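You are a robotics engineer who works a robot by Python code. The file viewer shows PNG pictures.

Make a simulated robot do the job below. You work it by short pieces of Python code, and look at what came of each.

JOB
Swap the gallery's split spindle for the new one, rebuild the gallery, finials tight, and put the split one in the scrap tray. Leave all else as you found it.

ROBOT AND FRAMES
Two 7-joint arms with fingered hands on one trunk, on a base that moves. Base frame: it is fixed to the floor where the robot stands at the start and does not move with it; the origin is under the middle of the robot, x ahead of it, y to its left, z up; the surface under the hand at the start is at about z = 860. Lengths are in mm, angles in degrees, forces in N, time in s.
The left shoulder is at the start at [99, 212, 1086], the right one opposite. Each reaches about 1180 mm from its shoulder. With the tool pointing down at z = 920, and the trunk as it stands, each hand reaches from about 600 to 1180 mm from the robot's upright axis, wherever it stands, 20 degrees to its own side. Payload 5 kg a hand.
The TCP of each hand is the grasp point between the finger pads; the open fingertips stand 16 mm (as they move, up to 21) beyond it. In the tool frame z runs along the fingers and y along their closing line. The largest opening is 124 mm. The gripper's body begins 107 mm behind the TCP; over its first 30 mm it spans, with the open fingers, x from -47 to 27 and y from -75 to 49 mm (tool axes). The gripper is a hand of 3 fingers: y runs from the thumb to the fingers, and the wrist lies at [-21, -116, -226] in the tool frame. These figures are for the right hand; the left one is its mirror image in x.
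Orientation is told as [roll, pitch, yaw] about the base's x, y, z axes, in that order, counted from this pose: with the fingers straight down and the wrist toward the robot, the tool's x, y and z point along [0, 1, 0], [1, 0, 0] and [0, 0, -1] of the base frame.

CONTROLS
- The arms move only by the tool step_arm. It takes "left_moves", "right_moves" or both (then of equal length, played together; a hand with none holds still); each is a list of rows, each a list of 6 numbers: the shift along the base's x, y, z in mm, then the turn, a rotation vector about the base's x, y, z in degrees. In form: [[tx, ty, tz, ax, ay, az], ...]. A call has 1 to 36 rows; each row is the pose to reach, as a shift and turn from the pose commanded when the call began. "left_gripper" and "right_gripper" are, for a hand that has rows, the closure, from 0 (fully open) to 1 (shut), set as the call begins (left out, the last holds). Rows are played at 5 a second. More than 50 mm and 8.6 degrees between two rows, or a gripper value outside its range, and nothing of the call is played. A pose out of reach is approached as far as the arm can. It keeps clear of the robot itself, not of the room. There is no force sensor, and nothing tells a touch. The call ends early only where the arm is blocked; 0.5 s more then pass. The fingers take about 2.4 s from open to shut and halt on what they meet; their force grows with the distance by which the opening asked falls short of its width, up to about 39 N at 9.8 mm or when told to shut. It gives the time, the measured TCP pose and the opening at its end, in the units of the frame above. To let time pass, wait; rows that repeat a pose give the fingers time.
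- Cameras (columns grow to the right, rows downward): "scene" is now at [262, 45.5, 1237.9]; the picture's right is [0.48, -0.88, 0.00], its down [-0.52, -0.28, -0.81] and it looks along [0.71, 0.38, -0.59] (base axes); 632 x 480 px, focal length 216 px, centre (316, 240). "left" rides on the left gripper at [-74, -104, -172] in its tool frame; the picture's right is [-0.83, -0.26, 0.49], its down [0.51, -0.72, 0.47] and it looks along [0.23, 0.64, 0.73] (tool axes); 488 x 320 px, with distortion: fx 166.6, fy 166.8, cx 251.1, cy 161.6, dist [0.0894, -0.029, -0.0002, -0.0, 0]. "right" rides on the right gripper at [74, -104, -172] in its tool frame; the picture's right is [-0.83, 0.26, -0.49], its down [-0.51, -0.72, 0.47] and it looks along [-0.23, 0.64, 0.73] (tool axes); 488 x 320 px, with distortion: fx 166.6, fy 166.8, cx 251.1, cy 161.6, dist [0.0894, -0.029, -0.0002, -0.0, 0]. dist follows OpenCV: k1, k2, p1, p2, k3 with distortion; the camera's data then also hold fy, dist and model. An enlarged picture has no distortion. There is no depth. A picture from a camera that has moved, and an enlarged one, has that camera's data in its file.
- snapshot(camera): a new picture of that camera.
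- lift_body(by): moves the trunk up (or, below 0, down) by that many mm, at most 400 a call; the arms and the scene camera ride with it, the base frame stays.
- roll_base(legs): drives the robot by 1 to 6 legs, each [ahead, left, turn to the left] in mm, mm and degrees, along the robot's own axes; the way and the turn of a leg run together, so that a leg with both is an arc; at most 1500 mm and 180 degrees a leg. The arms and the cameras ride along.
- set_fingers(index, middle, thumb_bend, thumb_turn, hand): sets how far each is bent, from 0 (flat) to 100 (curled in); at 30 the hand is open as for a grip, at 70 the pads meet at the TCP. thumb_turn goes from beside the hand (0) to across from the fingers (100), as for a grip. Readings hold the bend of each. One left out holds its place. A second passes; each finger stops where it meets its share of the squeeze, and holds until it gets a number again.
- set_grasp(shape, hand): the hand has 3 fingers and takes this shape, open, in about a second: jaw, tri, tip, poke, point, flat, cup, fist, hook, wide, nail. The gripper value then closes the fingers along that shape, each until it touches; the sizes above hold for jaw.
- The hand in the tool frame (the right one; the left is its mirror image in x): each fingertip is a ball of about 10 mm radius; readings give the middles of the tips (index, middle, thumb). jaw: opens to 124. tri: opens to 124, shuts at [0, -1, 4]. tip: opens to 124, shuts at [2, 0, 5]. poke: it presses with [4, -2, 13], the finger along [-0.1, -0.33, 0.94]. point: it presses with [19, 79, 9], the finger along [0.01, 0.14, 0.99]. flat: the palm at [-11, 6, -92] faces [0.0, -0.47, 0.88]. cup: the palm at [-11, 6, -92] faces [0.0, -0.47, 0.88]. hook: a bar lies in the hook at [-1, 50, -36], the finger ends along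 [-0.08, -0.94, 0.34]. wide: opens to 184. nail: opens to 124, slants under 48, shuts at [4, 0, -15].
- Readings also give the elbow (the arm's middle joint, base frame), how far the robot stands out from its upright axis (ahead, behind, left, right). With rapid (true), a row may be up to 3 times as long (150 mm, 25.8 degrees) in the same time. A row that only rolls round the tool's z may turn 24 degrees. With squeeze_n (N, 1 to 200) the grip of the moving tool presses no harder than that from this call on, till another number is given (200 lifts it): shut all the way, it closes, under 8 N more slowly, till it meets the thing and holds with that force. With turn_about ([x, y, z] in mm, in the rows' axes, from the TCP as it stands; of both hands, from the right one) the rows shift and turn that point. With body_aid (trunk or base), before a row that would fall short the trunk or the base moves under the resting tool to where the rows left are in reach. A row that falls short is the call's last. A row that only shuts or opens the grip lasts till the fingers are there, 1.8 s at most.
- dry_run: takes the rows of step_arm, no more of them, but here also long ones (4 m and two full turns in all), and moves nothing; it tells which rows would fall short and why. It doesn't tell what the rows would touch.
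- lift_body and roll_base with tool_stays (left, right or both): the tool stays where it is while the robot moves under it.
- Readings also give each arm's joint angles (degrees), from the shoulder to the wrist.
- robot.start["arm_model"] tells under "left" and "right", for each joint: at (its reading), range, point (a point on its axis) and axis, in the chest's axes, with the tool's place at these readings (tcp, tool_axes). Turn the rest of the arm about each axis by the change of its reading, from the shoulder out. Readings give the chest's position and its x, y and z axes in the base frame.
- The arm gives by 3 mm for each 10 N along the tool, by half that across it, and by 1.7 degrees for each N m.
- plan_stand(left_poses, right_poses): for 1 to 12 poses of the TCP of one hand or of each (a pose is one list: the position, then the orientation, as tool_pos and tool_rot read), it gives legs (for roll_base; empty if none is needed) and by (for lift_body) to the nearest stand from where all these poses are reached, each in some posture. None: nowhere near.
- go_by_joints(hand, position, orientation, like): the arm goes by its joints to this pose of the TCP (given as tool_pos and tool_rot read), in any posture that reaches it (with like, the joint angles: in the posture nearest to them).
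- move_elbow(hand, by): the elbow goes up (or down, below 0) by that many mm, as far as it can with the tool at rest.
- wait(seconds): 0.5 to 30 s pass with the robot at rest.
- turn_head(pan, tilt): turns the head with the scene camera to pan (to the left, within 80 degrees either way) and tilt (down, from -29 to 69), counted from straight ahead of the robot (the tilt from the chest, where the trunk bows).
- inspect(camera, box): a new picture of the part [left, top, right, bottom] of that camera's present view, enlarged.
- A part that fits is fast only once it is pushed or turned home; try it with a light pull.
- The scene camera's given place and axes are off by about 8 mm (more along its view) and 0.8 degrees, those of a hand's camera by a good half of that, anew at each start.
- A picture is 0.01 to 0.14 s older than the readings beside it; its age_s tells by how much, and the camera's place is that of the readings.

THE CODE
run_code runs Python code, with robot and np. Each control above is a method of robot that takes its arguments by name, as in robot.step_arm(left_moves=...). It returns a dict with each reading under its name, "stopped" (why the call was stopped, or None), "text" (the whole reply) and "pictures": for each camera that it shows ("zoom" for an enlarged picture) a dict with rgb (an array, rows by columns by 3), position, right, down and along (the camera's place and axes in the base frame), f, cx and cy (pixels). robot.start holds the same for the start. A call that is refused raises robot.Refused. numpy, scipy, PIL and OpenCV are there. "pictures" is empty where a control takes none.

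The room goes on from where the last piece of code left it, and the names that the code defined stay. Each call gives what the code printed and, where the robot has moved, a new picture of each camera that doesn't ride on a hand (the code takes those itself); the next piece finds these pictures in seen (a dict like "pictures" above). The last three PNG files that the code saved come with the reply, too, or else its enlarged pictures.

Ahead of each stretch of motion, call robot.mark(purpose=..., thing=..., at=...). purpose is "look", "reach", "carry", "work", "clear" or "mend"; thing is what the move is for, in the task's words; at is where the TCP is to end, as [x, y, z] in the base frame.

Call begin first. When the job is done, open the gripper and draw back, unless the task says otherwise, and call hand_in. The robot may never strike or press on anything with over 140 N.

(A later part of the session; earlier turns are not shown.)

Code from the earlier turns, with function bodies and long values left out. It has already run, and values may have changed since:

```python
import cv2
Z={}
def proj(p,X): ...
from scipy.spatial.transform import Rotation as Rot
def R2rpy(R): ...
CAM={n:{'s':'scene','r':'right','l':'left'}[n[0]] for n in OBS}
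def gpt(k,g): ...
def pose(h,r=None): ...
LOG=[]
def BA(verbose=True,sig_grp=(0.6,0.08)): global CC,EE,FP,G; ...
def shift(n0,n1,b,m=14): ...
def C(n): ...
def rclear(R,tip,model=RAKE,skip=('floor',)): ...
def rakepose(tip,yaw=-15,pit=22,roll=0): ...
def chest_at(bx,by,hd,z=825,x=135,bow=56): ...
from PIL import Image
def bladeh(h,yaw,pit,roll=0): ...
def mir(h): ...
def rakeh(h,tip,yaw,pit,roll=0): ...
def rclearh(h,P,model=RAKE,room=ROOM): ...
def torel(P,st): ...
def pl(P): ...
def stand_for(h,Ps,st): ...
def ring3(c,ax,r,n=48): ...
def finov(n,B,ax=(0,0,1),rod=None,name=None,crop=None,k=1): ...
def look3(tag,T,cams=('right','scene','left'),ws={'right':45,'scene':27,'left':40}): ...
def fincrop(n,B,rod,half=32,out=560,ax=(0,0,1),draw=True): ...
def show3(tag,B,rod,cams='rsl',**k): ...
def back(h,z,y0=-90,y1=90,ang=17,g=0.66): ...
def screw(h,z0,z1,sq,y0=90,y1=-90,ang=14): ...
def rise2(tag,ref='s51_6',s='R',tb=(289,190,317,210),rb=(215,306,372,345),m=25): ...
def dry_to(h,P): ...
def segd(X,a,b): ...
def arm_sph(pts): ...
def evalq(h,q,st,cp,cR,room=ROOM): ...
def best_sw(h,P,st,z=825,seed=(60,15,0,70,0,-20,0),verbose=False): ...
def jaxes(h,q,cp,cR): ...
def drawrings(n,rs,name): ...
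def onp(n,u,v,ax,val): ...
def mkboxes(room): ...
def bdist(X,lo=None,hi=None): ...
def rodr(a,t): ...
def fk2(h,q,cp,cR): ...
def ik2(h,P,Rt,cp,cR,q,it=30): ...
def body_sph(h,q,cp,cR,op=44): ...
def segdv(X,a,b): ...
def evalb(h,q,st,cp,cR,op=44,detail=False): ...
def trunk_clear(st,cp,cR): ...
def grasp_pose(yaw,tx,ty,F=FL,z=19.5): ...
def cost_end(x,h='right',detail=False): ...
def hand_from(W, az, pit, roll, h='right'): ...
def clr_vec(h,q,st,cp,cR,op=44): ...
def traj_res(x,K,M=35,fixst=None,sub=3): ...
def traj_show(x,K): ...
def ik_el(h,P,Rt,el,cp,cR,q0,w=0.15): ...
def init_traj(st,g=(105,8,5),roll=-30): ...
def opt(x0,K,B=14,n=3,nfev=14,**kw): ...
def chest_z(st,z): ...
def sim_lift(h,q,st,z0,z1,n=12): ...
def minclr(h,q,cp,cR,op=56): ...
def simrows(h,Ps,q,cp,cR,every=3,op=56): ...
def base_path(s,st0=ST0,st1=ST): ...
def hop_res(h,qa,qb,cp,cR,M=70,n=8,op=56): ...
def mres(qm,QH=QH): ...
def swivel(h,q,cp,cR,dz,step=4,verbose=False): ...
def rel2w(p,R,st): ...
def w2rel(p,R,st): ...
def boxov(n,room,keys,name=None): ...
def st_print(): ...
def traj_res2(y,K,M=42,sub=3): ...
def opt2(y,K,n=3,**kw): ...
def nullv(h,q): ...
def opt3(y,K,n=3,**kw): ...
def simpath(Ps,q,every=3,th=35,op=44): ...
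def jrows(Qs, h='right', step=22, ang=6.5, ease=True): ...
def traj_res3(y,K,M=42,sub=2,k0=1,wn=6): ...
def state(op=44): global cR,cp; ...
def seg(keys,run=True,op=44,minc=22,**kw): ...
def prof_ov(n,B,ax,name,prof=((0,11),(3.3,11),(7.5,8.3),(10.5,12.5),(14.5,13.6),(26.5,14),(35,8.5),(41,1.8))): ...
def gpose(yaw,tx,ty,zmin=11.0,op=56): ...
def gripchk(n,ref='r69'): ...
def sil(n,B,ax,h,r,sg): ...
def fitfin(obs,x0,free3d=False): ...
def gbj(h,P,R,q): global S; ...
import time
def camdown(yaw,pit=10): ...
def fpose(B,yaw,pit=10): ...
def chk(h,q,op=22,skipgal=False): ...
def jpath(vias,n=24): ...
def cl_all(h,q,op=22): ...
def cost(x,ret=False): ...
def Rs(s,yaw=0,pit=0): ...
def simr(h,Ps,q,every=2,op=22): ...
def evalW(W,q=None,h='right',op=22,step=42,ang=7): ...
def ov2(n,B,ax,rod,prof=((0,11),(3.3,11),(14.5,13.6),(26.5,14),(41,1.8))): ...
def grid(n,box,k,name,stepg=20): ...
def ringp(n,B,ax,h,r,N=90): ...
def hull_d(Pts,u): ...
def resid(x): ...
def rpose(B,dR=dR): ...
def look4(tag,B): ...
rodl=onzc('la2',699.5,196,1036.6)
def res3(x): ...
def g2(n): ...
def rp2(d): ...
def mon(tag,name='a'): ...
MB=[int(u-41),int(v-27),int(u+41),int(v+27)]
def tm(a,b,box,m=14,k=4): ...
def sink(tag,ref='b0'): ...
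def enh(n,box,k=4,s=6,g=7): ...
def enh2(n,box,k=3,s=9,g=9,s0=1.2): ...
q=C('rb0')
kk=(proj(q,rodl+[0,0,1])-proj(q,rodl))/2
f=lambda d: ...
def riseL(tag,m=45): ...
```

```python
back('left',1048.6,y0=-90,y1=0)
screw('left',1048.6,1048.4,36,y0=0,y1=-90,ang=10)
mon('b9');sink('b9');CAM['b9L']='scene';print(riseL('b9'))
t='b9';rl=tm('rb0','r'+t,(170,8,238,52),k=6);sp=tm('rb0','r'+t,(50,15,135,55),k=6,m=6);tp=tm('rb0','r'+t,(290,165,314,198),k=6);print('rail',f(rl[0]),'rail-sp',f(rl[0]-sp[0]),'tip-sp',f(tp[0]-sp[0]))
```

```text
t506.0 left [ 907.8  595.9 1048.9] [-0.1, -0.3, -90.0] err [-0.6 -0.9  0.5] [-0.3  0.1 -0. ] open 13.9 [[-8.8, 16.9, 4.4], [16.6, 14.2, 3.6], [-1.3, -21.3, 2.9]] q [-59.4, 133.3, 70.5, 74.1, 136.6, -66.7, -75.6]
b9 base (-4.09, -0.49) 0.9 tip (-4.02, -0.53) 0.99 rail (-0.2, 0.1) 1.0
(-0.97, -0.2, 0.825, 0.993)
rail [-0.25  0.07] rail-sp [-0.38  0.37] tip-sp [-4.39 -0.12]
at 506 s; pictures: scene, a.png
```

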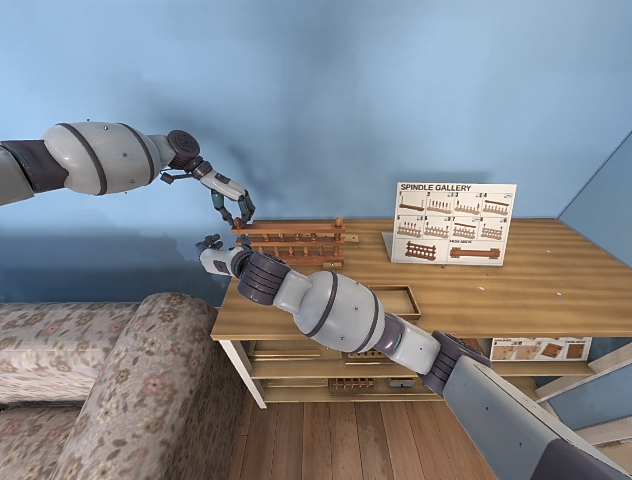

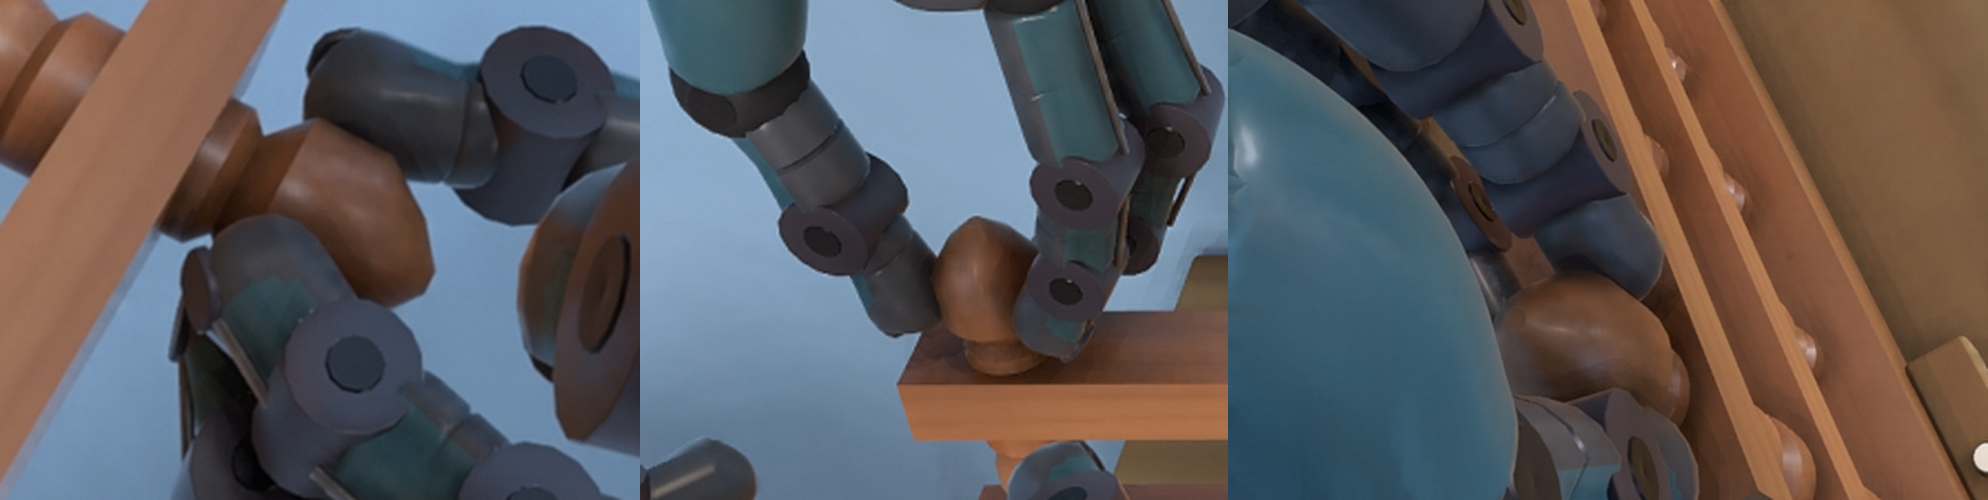

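```python
def avg(cam,box,name,N=12):
    ims=[]
    for i in range(N):
        p=robot.inspect(camera=cam,box=list(box))['pictures']['zoom'];ims.append(p['rgb'].astype(np.float32))
    p=dict(p);p['rgb']=np.mean(ims,0);p['up']=1;Z[name]=p;CAM[name]=cam
    print(name,'frame noise',np.std(ims,0).mean().round(2));return ims
t0=time.time()
i1=avg('scene',[209,194,262,247],'B9s');i2=avg('right',MB,'B9r');i3=avg('left',[205,150,305,216],'B9l');print(time.time()-t0)
def stretch(im,box,k,lo=None,hi=None):
    c=im[box[1]:box[3],box[0]:box[2]].astype(np.float32);y=np.log(c[...,0]+3);hp=y-cv2.GaussianBlur(y,(0,0),5)
    return cv2.resize(np.clip(128+hp*128*9,0,255).astype(np.uint8),None,fx=k,fy=k,interpolation=cv2.INTER_CUBIC)
Image.fromarray(np.hstack([stretch(x,(295,190,385,320),5) for x in(Z['b8L']['rgb'],i1[0],i1[1],Z['B9s']['rgb'])])).save('a.png')
Image.fromarray(np.hstack([stretch(x,(165,160,295,275),4) for x in(Z['lb8']['rgb'],i3[0],i3[1],Z['B9l']['rgb'])])).save('b.png')
Image.fromarray(np.hstack([stretch(x,(200,90,305,200),5) for x in(Z['rb8']['rgb'],i2[0],i2[1],Z['B9r']['rgb'])])).save('c.png')
```

```text
B9s frame noise 0.72
B9r frame noise 4.35
B9l frame noise 4.89
12.49572491645813
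at 506 s; pictures: a.png
```

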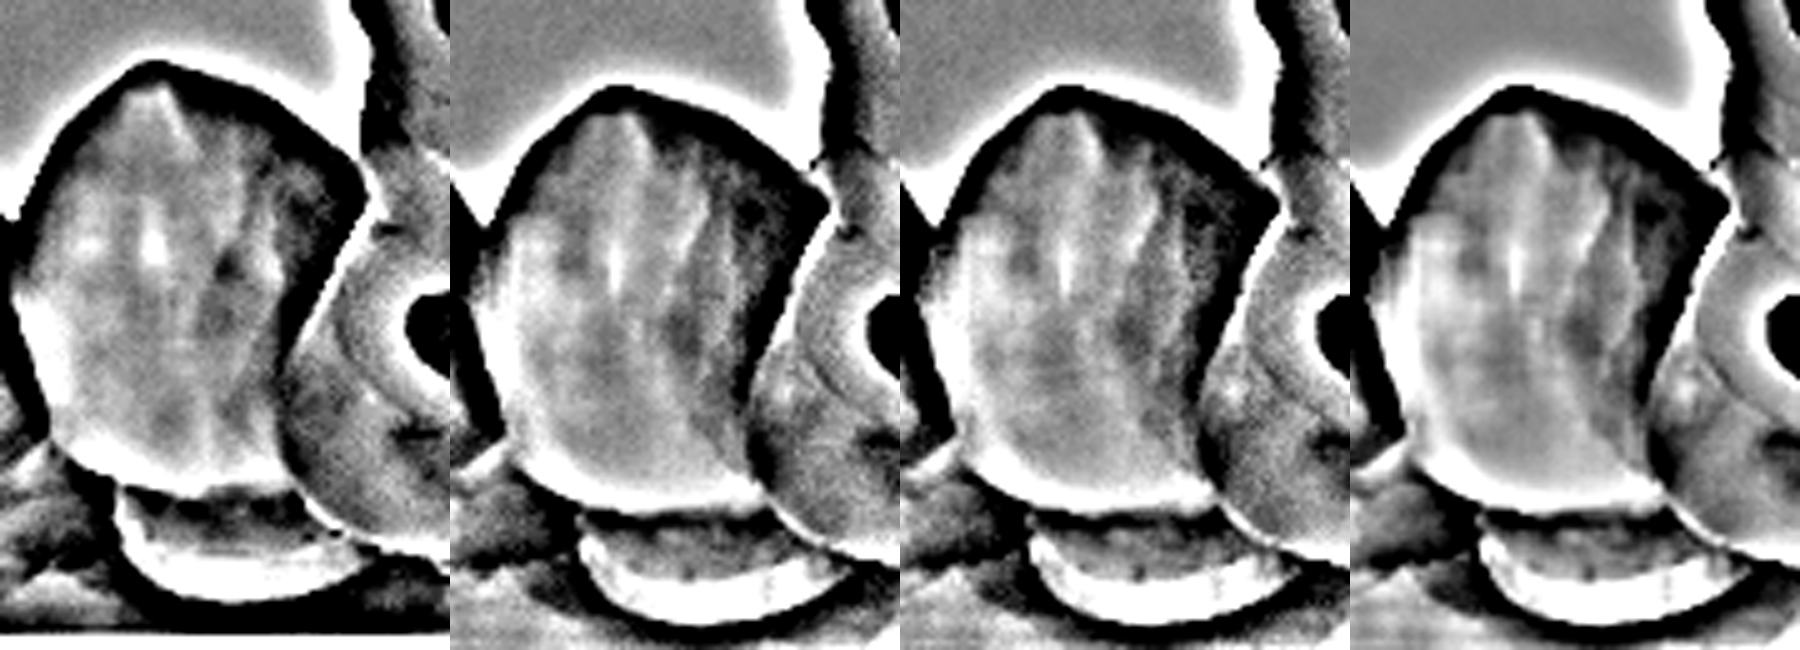

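```python
print([x.mean().round(1) for x in i2])
Image.fromarray(np.hstack([stretch(x,(165,160,295,275),4) for x in(Z['lb8']['rgb'],Z['lb9']['rgb'],i3[1],Z['B9l']['rgb'])])).save('b2.png')
Image.fromarray(np.hstack([stretch(x,(200,90,305,200),5) for x in(Z['rb8']['rgb'],Z['rb9']['rgb'],i2[1],Z['B9r']['rgb'])])).save('c2.png')
for c,r in LOG:
    for h,(P,R) in c.items():
        if abs(P[2]-1050)<8 and abs(P[0]-913)<12 and R[2,2]<-.99 and r[h+'_opening']<30:
            p,Rm=pose(h,r);e=R.T@(p-P)
            print(r['time_s'],h,'yaw',round(R2rpy(R)[2]),'z',round(P[2],1),'err tool',e.round(1),'rot',np.degrees(Rot.from_matrix(Rm@R.T).as_rotvec()).round(2),'op',r[h+'_opening'],r[h+'_fingertips'])
```

```text
3]]
30.1 left yaw -90 z 1049.5 err tool [-1.8  1.7  1.7] rot [-0.1  0.1  0.1] op 19.1 [[-8.5, 16.1, 5.2], [16.1, 18.2, 5.5], [0.8, -21.0, 2.8]]
30.1 right yaw -90 z 1049.5 err tool [-0.   1.9  0.3] rot [0.  0.  0.2] op 17.0 [[8.0, 17.3, 4.9], [-14.8, 16.5, 5.1], [0.3, -21.1, 2.6]]
35.2 left yaw 90 z 1051.0 err tool [-0.2  1.2 -0.3] rot [-0.  -0.1  0. ] op 17.6 [[-8.1, 13.7, 5.0], [16.1, 18.2, 5.5], [0.8, -21.0, 2.8]]
35.2 right yaw 90 z 1051.0 err tool [-0.1 -1.5  0.6] rot [ 0.2 -0.3  0.2] op 16.0 [[9.4, 16.1, 4.9], [-16.7, 17.5, 4.8], [0.3, -21.1, 2.6]]
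36.2 left yaw 90 z 1054.0 err tool [-0.1  1.6  2.3] rot [ 0.1 -0.  -0.1] op 17.6 [[-7.8, 14.4, 5.4], [16.4, 17.5, 5.2], [-1.0, -21.2, 3.3]]
36.2 right yaw 90 z 1054.0 err tool [-0.  -1.6  3.2] rot [-0.1 -0.1  0.1] op 16.0 [[8.7, 16.4, 4.6], [-16.7, 17.5, 4.8], [0.3, -21.1, 2.6]]
44.0 left yaw -90 z 1050.5 err tool [-0.1  0.6 -0.2] rot [-0.   0.1 -0. ] op 18.2 [[-8.5, 16.2, 4.6], [16.8, 18.2, 3.4], [0.3, -20.6, 2.9]]
44.0 right yaw -90 z 1050.5 err tool [-0.8  1.8  0.2] rot [ 0.  -0.1  0.1] op 18.2 [[7.5, 18.6, 4.6], [-16.1, 16.4, 5.1], [0.3, -20.6, 2.7]]
47.8 left yaw 90 z 1054.0 err tool [-1.   0.7 -0.9] rot [ 0.3 -0.1 -0.1] op 15.6 [[-8.6, 12.9, 4.1], [15.9, 17.6, 5.4], [-3.1, -20.3, 2.3]]
47.8 right yaw 90 z 1054.0 err tool [0.7 0.2 1.6] rot [ 0.1 -0.4  0.2] op 16.7 [[8.2, 15.5, 3.5], [-17.2, 15.9, 4.1], [0.8, -21.8, 3.1]]
54.6 left yaw -90 z 1050.0 err tool [-1.1  0.6  1.5] rot [-0.2  0.2 -0.1] op 14.9 [[-8.9, 17.2, 4.4], [17.3, 15.6, 5.3], [0.3, -21.0, 4.1]]
54.6 right yaw -90 z 1050.0 err tool [-0.9  1.4  0.7] rot [-0.1 -0.1  0.1] op 16.3 [[8.7, 18.2, 5.2], [-15.3, 16.0, 5.0], [0.3, -21.4, 3.4]]
58.5 left yaw 90 z 1053.1 err tool [-0.7  0.   3.9] rot [-0.   0.2  0.1] op 13.2 [[-10.3, 16.3, 4.8], [17.1, 15.0, 4.3], [0.3, -21.0, 4.1]]
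58.5 right yaw 90 z 1053.1 err tool [-1.  -0.4  3.1] rot [ 0.2 -0.4  0.1] op 16.3 [[10.2, 16.0, 4.9], [-16.1, 16.7, 4.2], [1.0, -21.5, 3.2]]
66.0 left yaw -90 z 1050.5 err tool [-0.6  0.4  1.5] rot [-0.2 -0.1 -0.2] op 18.9 [[-7.9, 18.4, 5.0], [15.7, 16.8, 5.6], [0.1, -20.9, 2.9]]
66.0 right yaw -90 z 1050.5 err tool [-0.   1.1  0.6] rot [-0.2 -0.1  0.3] op 16.6 [[7.7, 18.0, 4.2], [-16.3, 15.4, 4.9], [-0.1, -21.7, 2.9]]
69.8 left yaw 90 z 1053.6 err tool [-1.2 -0.9  3.3] rot [0.1 0.  0.1] op 15.9 [[-9.0, 15.9, 3.6], [17.1, 17.8, 4.8], [1.2, -20.5, 4.4]]
69.8 right yaw 90 z 1053.6 err tool [ 0.5 -2.2  1.5] rot [ 0.4 -0.3  0.2] op 16.9 [[8.2, 16.3, 5.3], [-16.3, 15.4, 4.9], [-0.1, -21.7, 2.9]]
77.5 left yaw -90 z 1051.0 err tool [-0.2 -0.1  0.8] rot [-0.2 -0.  -0. ] op 19.4 [[-9.0, 19.3, 3.9], [16.2, 16.5, 5.1], [0.3, -19.9, 2.6]]
77.5 right yaw -90 z 1051.0 err tool [-0.5 -0.1  1. ] rot [-0.1  0.1 -0. ] op 18.2 [[9.3, 20.4, 4.4], [-15.4, 17.4, 4.3], [0.5, -19.8, 3.5]]
81.4 left yaw 90 z 1054.1 err tool [ 0.6 -2.1  3. ] rot [-0.1  0.1  0.1] op 18.7 [[-9.0, 19.3, 3.9], [15.4, 17.5, 4.8], [0.1, -18.5, 3.2]]
81.4 right yaw 90 z 1054.1 err tool [ 0.  -2.8  1.3] rot [ 0.2 -0.1 -0. ] op 18.2 [[9.3, 17.9, 4.0], [-15.4, 17.4, 4.3], [1.4, -19.8, 3.3]]
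89.8 left yaw -90 z 1051.5 err tool [-0.6 -1.3  0. ] rot [ 0.2 -0.2 -0. ] op 20.4 [[-9.1, 18.5, 3.4], [16.5, 19.1, 5.2], [-0.3, -20.6, 2.9]]
89.8 right yaw -90 z 1051.5 err tool [-0.9  0.6  0.6] rot [-0.   0.1  0.1] op 19.7 [[9.0, 19.3, 5.2], [-14.9, 15.6, 5.2], [0.9, -21.3, 3.2]]
93.7 left yaw 90 z 1054.6 err tool [-1.9 -1.   4.5] rot [-0.1 -0.   0.1] op 18.2 [[-7.6, 16.5, 3.4], [16.9, 18.3, 4.0], [-0.3, -20.6, 2.9]]
93.7 right yaw 90 z 1054.6 err tool [-1.9 -2.6  2. ] rot [ 0.2 -0.1  0.2] op 18.7 [[9.0, 17.6, 4.4], [-16.7, 15.4, 4.9], [-0.4, -19.8, 2.5]]
102.2 left yaw -90 z 1052.0 err tool [-1.9  0.6  1. ] rot [-0.1  0.1 -0. ] op 18.3 [[-7.4, 16.0, 5.4], [15.2, 18.0, 4.9], [0.7, -20.5, 4.0]]
102.2 right yaw -90 z 1052.0 err tool [-1.5 -0.2  0.5] rot [-0.   0.1  0.2] op 17.1 [[8.7, 19.0, 5.2], [-15.5, 14.5, 5.5], [0.7, -19.8, 2.5]]
106.0 left yaw 90 z 1055.1 err tool [-0.2 -0.4  1.3] rot [ 0.1 -0.4  0.1] op 16.7 [[-9.7, 16.0, 5.0], [16.3, 18.1, 5.1], [-1.8, -20.8, 2.3]]
106.0 right yaw 90 z 1055.1 err tool [-1.5 -1.3  0.1] rot [ 0.2 -0.4  0.2] op 16.6 [[8.4, 19.6, 3.9], [-16.0, 15.3, 4.3], [0.7, -19.8, 2.5]]
114.3 left yaw -90 z 1052.0 err tool [-0.2 -0.6  1. ] rot [-0.2 -0.1 -0.1] op 19.4 [[-9.0, 17.6, 4.6], [16.5, 17.1, 4.9], [-0.1, -20.8, 2.8]]
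114.3 right yaw -90 z 1052.0 err tool [-0.   0.9  0.2] rot [0.1 0.1 0.1] op 18.4 [[8.6, 18.9, 4.9], [-15.8, 17.7, 4.2], [-0.1, -20.2, 2.4]]
118.2 left yaw 90 z 1055.1 err tool [3.7 1.5 0.2] rot [-0.1  0.   0. ] op 0.2 [[-9.5, 7.0, 5.2], [15.9, 4.5, 3.5], [0.5, -5.6, 3.0]]
118.2 right yaw 90 z 1055.1 err tool [ 2.6  4.6 -9.5] rot [ 0.4 -0.5  0.2] op 7.1 [[8.9, 10.8, 3.9], [-15.7, 12.5, 3.9], [13.9, -2.1, -1.5]]
133.8 right yaw 0 z 1052.0 err tool [-0.5 -0.  -0.8] rot [0.  0.  0.2] op 15.3 [[9.9, 18.3, 6.4], [-15.6, 18.9, 5.1], [0.4, -21.8, 4.0]]
134.9 right yaw 0 z 1055.0 err tool [-0.2 -1.2 -2.1] rot [0.  0.  0.2] op 17.3 [[8.3, 17.7, 6.3], [-15.6, 18.9, 5.1], [0.4, -21.8, 4.0]]
224.8 right yaw 90 z 1051.7 err tool [-0.4  0.5 -2.1] rot [ 0.1 -0.3 -0.4] op 19.8 [[8.4, 17.7, 3.7], [-16.2, 18.2, 5.3], [0.6, -21.9, 3.8]]
228.6 right yaw -90 z 1051.2 err tool [ 1.1 -0.1 -2.9] rot [ 0.1 -0.2 -0.5] op 20.5 [[8.4, 17.7, 3.7], [-15.9, 18.9, 4.0], [0.1, -21.2, 2.9]]
237.6 right yaw -90 z 1050.7 err tool [ 2.   1.6 -1.3] rot [-0.  -0.5 -0.4] op 17.4 [[9.9, 14.9, 5.0], [-15.5, 17.4, 5.1], [0.4, -22.6, 2.6]]
246.7 right yaw -90 z 1050.2 err tool [0.2 0.8 0.4] rot [ 0.1 -0.4 -0.2] op 19.6 [[9.2, 16.8, 5.3], [-16.7, 18.2, 4.5], [0.8, -20.8, 2.6]]
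255.9 right yaw -90 z 1050.1 err tool [2.  1.4 0.5] rot [-0.2 -0.1 -0.1] op 20.8 [[7.7, 17.3, 4.0], [-15.5, 17.8, 3.9], [1.2, -20.6, 3.2]]
265.0 right yaw -90 z 1049.7 err tool [1.5 1.4 1.1] rot [-0.  -0.4 -0.2] op 19.8 [[9.3, 16.7, 3.8], [-15.9, 17.2, 3.6], [-1.3, -20.3, 3.0]]
274.2 right yaw -90 z 1049.3 err tool [ 1.7 -0.  -0.8] rot [ 0.1 -0.1 -0.2] op 18.0 [[8.9, 17.0, 4.2], [-15.2, 17.2, 4.8], [0.9, -21.3, 2.9]]
283.5 right yaw -90 z 1048.9 err tool [2.2 0.7 1.2] rot [-0.2 -0.4 -0.4] op 18.3 [[8.9, 14.4, 5.4], [-14.6, 17.7, 4.7], [0.4, -21.0, 2.7]]
292.5 right yaw -90 z 1048.3 err tool [2.3 0.8 0.3] rot [-0.3 -0.3 -0.2] op 16.3 [[7.6, 16.6, 5.8], [-15.5, 18.3, 4.2], [-0.2, -20.1, 3.3]]
301.3 right yaw 0 z 1048.2 err tool [ 2.4  0.3 -0.1] rot [ 0.1 -0.2  0. ] op 14.6 [[8.9, 14.0, 3.2], [-15.9, 17.7, 5.1], [-1.1, -19.1, 3.2]]
304.3 right yaw -90 z 1047.9 err tool [3.9 0.6 0.5] rot [-0.3 -0.5  0.1] op 14.4 [[9.6, 13.4, 3.8], [-16.3, 19.1, 5.0], [-2.0, -19.8, 2.7]]
314.5 right yaw -90 z 1047.9 err tool [ 8.1  4.9 -0.9] rot [-0.3 -0.8  0.2] op 5.1 [[8.6, 8.2, 2.3], [-15.0, 16.9, 6.4], [10.7, -4.4, 1.3]]
431.8 left yaw -90 z 1051.4 err tool [-0.3 -0.5  1. ] rot [-0.2 -0.4 -0.1] op 21.4 [[-8.0, 18.7, 4.4], [14.6, 18.1, 5.2], [0.2, -22.6, 3.3]]
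441.0 left yaw -90 z 1050.9 err tool [-0.6  0.2 -0.7] rot [-0.3 -0.1 -0.1] op 18.6 [[-9.3, 15.5, 5.0], [15.5, 18.1, 5.1], [-1.5, -21.8, 3.4]]
450.6 left yaw -90 z 1050.3 err tool [-1.3 -1.4  0.3] rot [-0.2 -0.2  0. ] op 17.0 [[-9.2, 17.2, 4.3], [15.7, 18.1, 4.6], [-1.3, -20.0, 4.0]]
460.2 left yaw -90 z 1049.8 err tool [-2.6 -1.2 -0.3] rot [-0.1  0.1 -0. ] op 18.8 [[-9.1, 17.2, 4.8], [16.3, 17.6, 4.7], [-1.2, -20.1, 3.4]]
470.1 left yaw -90 z 1049.2 err tool [-1.3 -1.1  0.9] rot [-0.1 -0.1 -0.1] op 20.1 [[-9.1, 16.8, 3.7], [14.7, 19.3, 4.1], [-1.4, -19.3, 3.1]]
479.4 left yaw -90 z 1048.7 err tool [-2.2 -0.3  1.7] rot [-0.2 -0.2 -0.3] op 18.1 [[-8.9, 15.9, 3.4], [15.8, 18.0, 4.1], [-1.2, -20.1, 2.6]]
489.4 left yaw -90 z 1048.1 err tool [-2.2 -0.1  1.5] rot [-0.2  0.2 -0. ] op 17.6 [[-7.8, 13.1, 4.0], [16.6, 16.3, 3.6], [-4.3, -15.4, 2.1]]
498.9 left yaw -90 z 1048.3 err tool [-0.3  0.3 -0.2] rot [-0.3  0.1 -0.1] op 16.4 [[-8.4, 17.7, 5.1], [16.2, 16.5, 4.2], [-1.9, -20.2, 3.3]]
506.0 left yaw -90 z 1048.4 err tool [-0.6  0.9 -0.5] rot [-0.3  0.1 -0. ] op 13.9 [[-8.8, 16.9, 4.4], [16.6, 14.2, 3.6], [-1.3, -21.3, 2.9]]
at 506 s; pictures: none, as the robot has not moved
```

```python
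Image.fromarray(np.hstack([stretch(x,(165,160,295,275),4) for x in(Z['lb8']['rgb'],Z['lb9']['rgb'],Z['B9l']['rgb'])])).save('b.png')
Image.fromarray(np.hstack([stretch(x,(200,90,305,200),5) for x in(Z['rb8']['rgb'],Z['rb9']['rgb'],Z['B9r']['rgb'])])).save('c.png')
Image.fromarray(np.hstack([cv2.resize(np.clip(255*(x[150:290,150:300]/160.)**.9,0,255).astype(np.uint8),None,fx=4,fy=4,interpolation=cv2.INTER_CUBIC) for x in(Z['lb8']['rgb'],Z['lb9']['rgb'],Z['B9l']['rgb'])])).save('a.png')
print([float(x.mean().round(1)) for x in i2])
```

```text
[101.5, 111.0, 104.5999984741211, 111.9000015258789, 101.0999984741211, 106.0999984741211, 108.9000015258789, 103.80000305175781, 112.19999694824219, 113.0999984741211, 108.4000015258789, 113.19999694824219]
at 506 s; pictures: b.png, c.png, a.png
```

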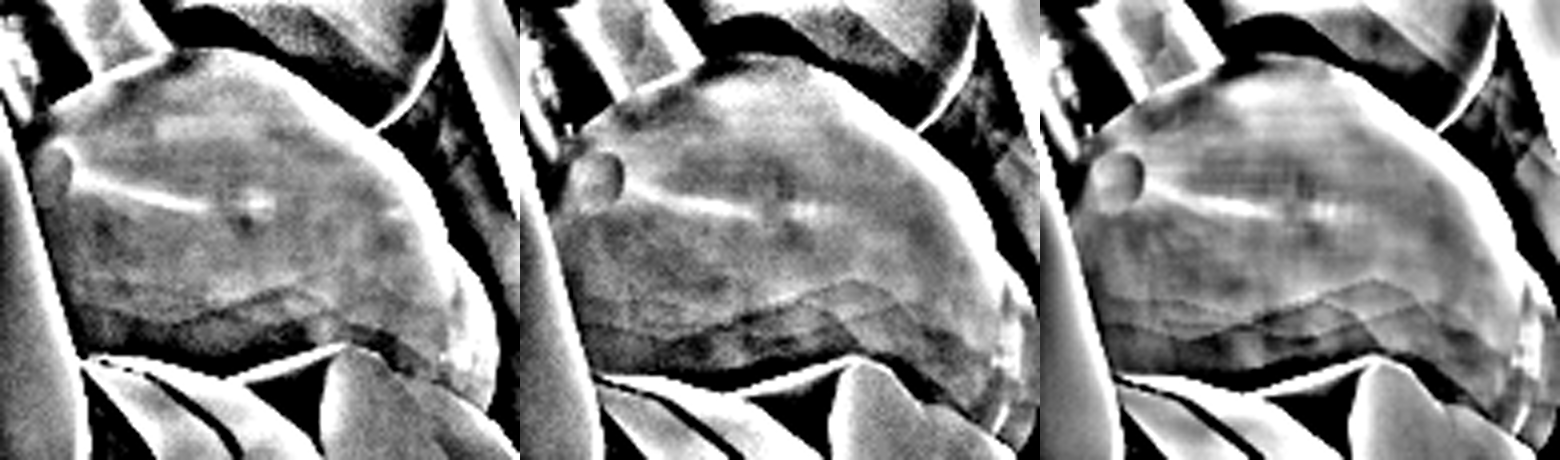

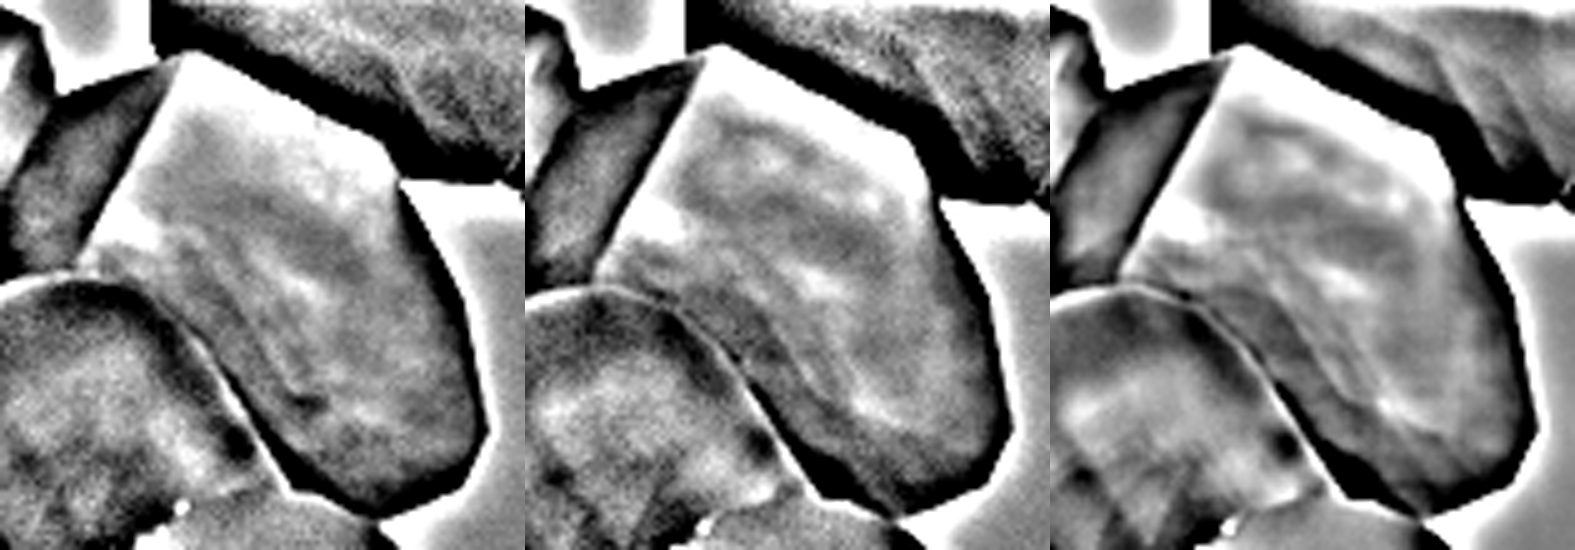

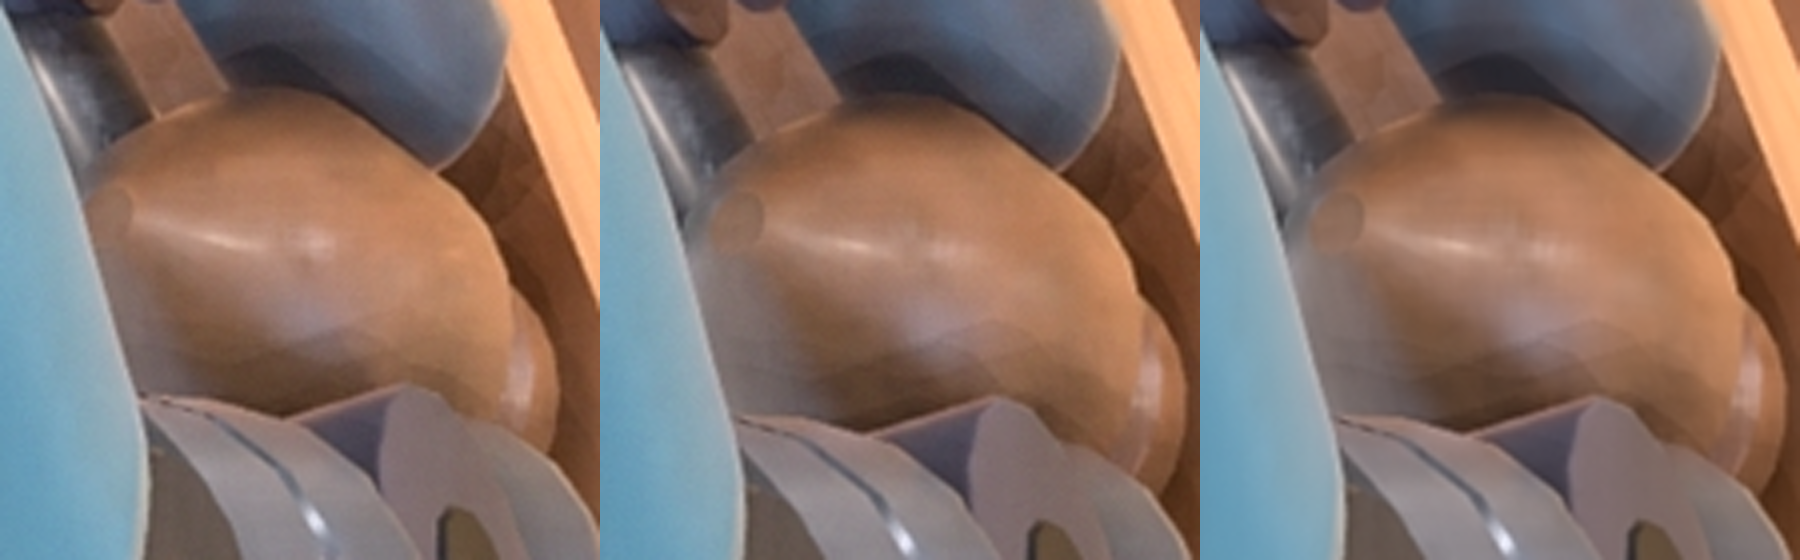

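```python
def align_to(ref,n,T):
    # warp picture n to picture ref by the plane through T facing the camera
    qa,qb=C(ref),C(n);pts=np.array([T+qa['right']*a+qa['down']*b for a,b in((-15,-15),(15,-15),(15,15),(-15,15))])
    H=cv2.getPerspectiveTransform((proj(qb,pts)/qb.get('up',1)).astype(np.float32),(proj(qa,pts)/qa.get('up',1)).astype(np.float32))
    return cv2.warpPerspective(Z[n]['rgb'],H,Z[ref]['rgb'].shape[1::-1],flags=cv2.INTER_CUBIC)
T=rodl+[0,0,12]
Image.fromarray(np.hstack([stretch(x,(200,90,320,215),5) for x in(align_to('rb0','ra6',T),Z['rb0']['rgb'],Z['rb7o']['rgb'])])).save('a.png')
Image.fromarray(np.hstack([stretch(x,(280,175,390,310),5) for x in(align_to('b0L','sa6',T),Z['b0L']['rgb'],Z['b7oL']['rgb'])])).save('b.png')
Image.fromarray(np.hstack([stretch(Z[x]['rgb'],(195,105,345,245),4) for x in('la3','la4','la6')])).save('c.png')
```

```text
at 506 s; pictures: a.png, b.png, c.png
```

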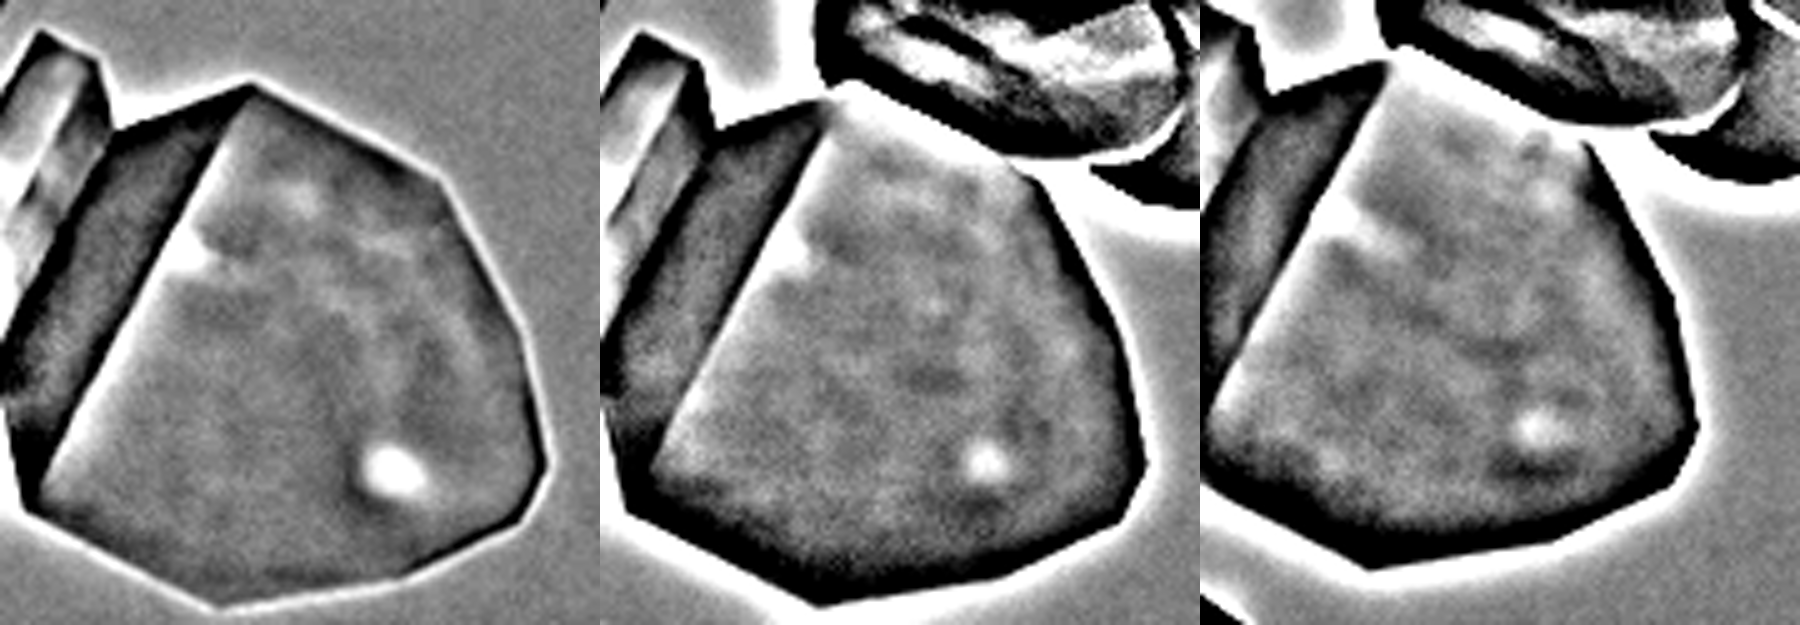

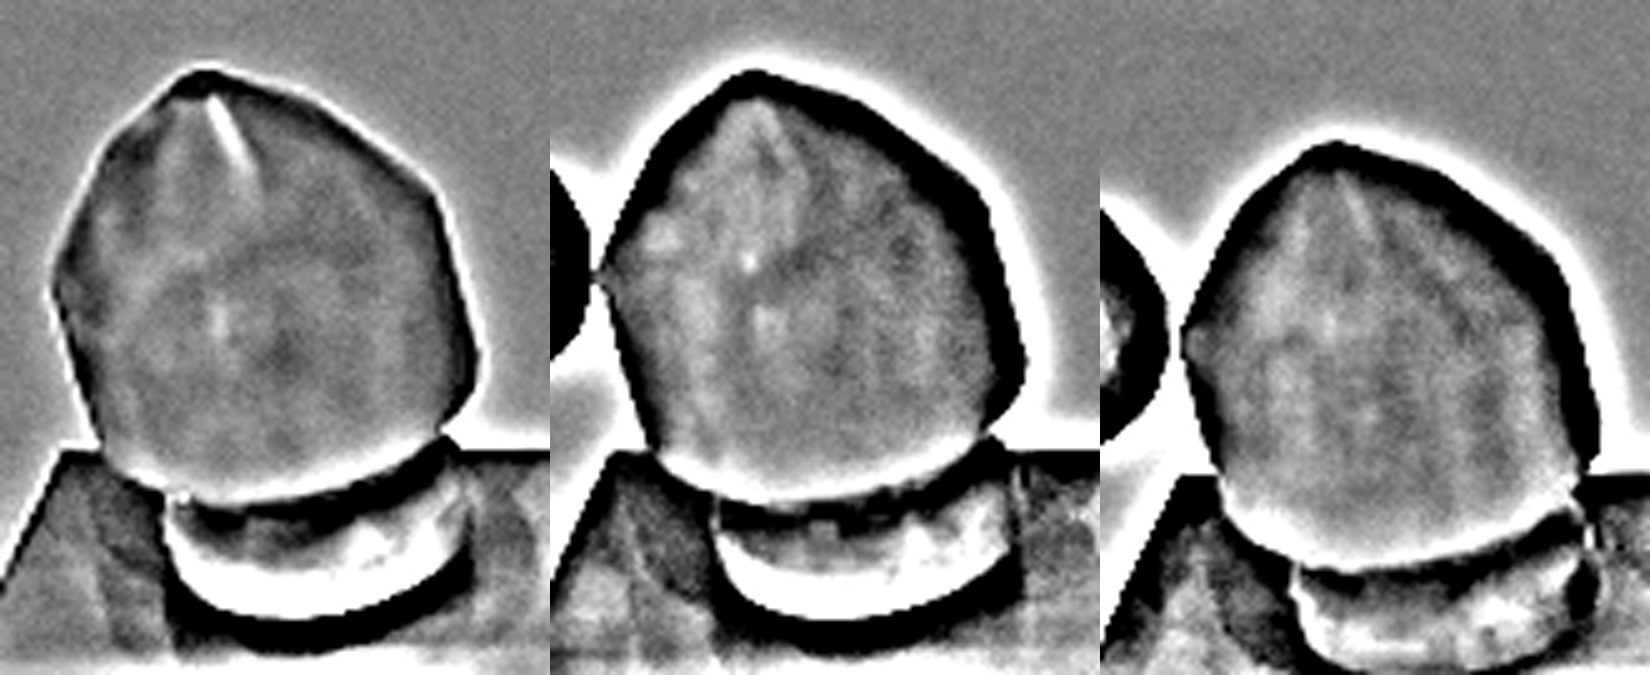

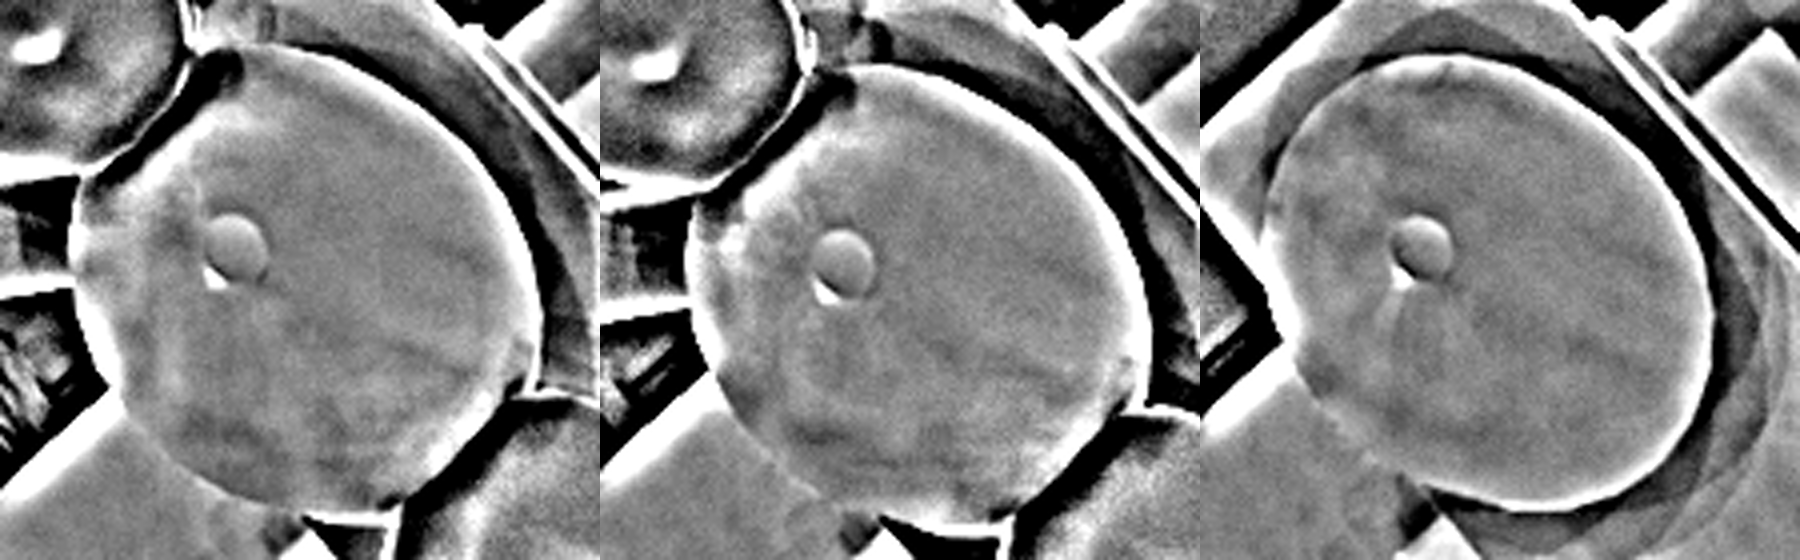

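```python
back('left',1048.6)
def avg(cam,box,name,N=8):
    ims=[]
    for i in range(N):
        p=robot.inspect(camera=cam,box=list(box))['pictures']['zoom'];x=p['rgb'].astype(np.float32);ims.append(x*110/x.mean())
    p=dict(p);p['rgb']=np.mean(ims,0);p['up']=1;Z[name]=p;CAM[name]=cam
def grain(tag):
    avg('scene',[209,194,262,247],tag+'s');avg('right',MB,tag+'r');avg('left',[205,150,305,216],tag+'l')
mon('b9o');sink('b9o');grain('B9o')
Image.fromarray(np.hstack([stretch(x,(200,90,320,215),5) for x in(Z['rb0']['rgb'],Z['rb7o']['rgb'],Z['B9or']['rgb'])])).save('a.png')
Image.fromarray(np.hstack([stretch(x,(280,175,400,320),5) for x in(Z['b0L']['rgb'],Z['b7oL']['rgb'],Z['B9os']['rgb'])])).save('b.png')
Image.fromarray(np.hstack([stretch(x,(160,160,310,310),4) for x in(Z['lb0']['rgb'],Z['lb7o']['rgb'],Z['B9ol']['rgb'])])).save('c.png')
```

```text
b9o base (-3.92, -0.49) 0.9 tip (-4.06, -0.59) 1.0 rail (-0.99, -0.1) 1.0
at 511 s; pictures: scene, a.png, b.png, c.png
```

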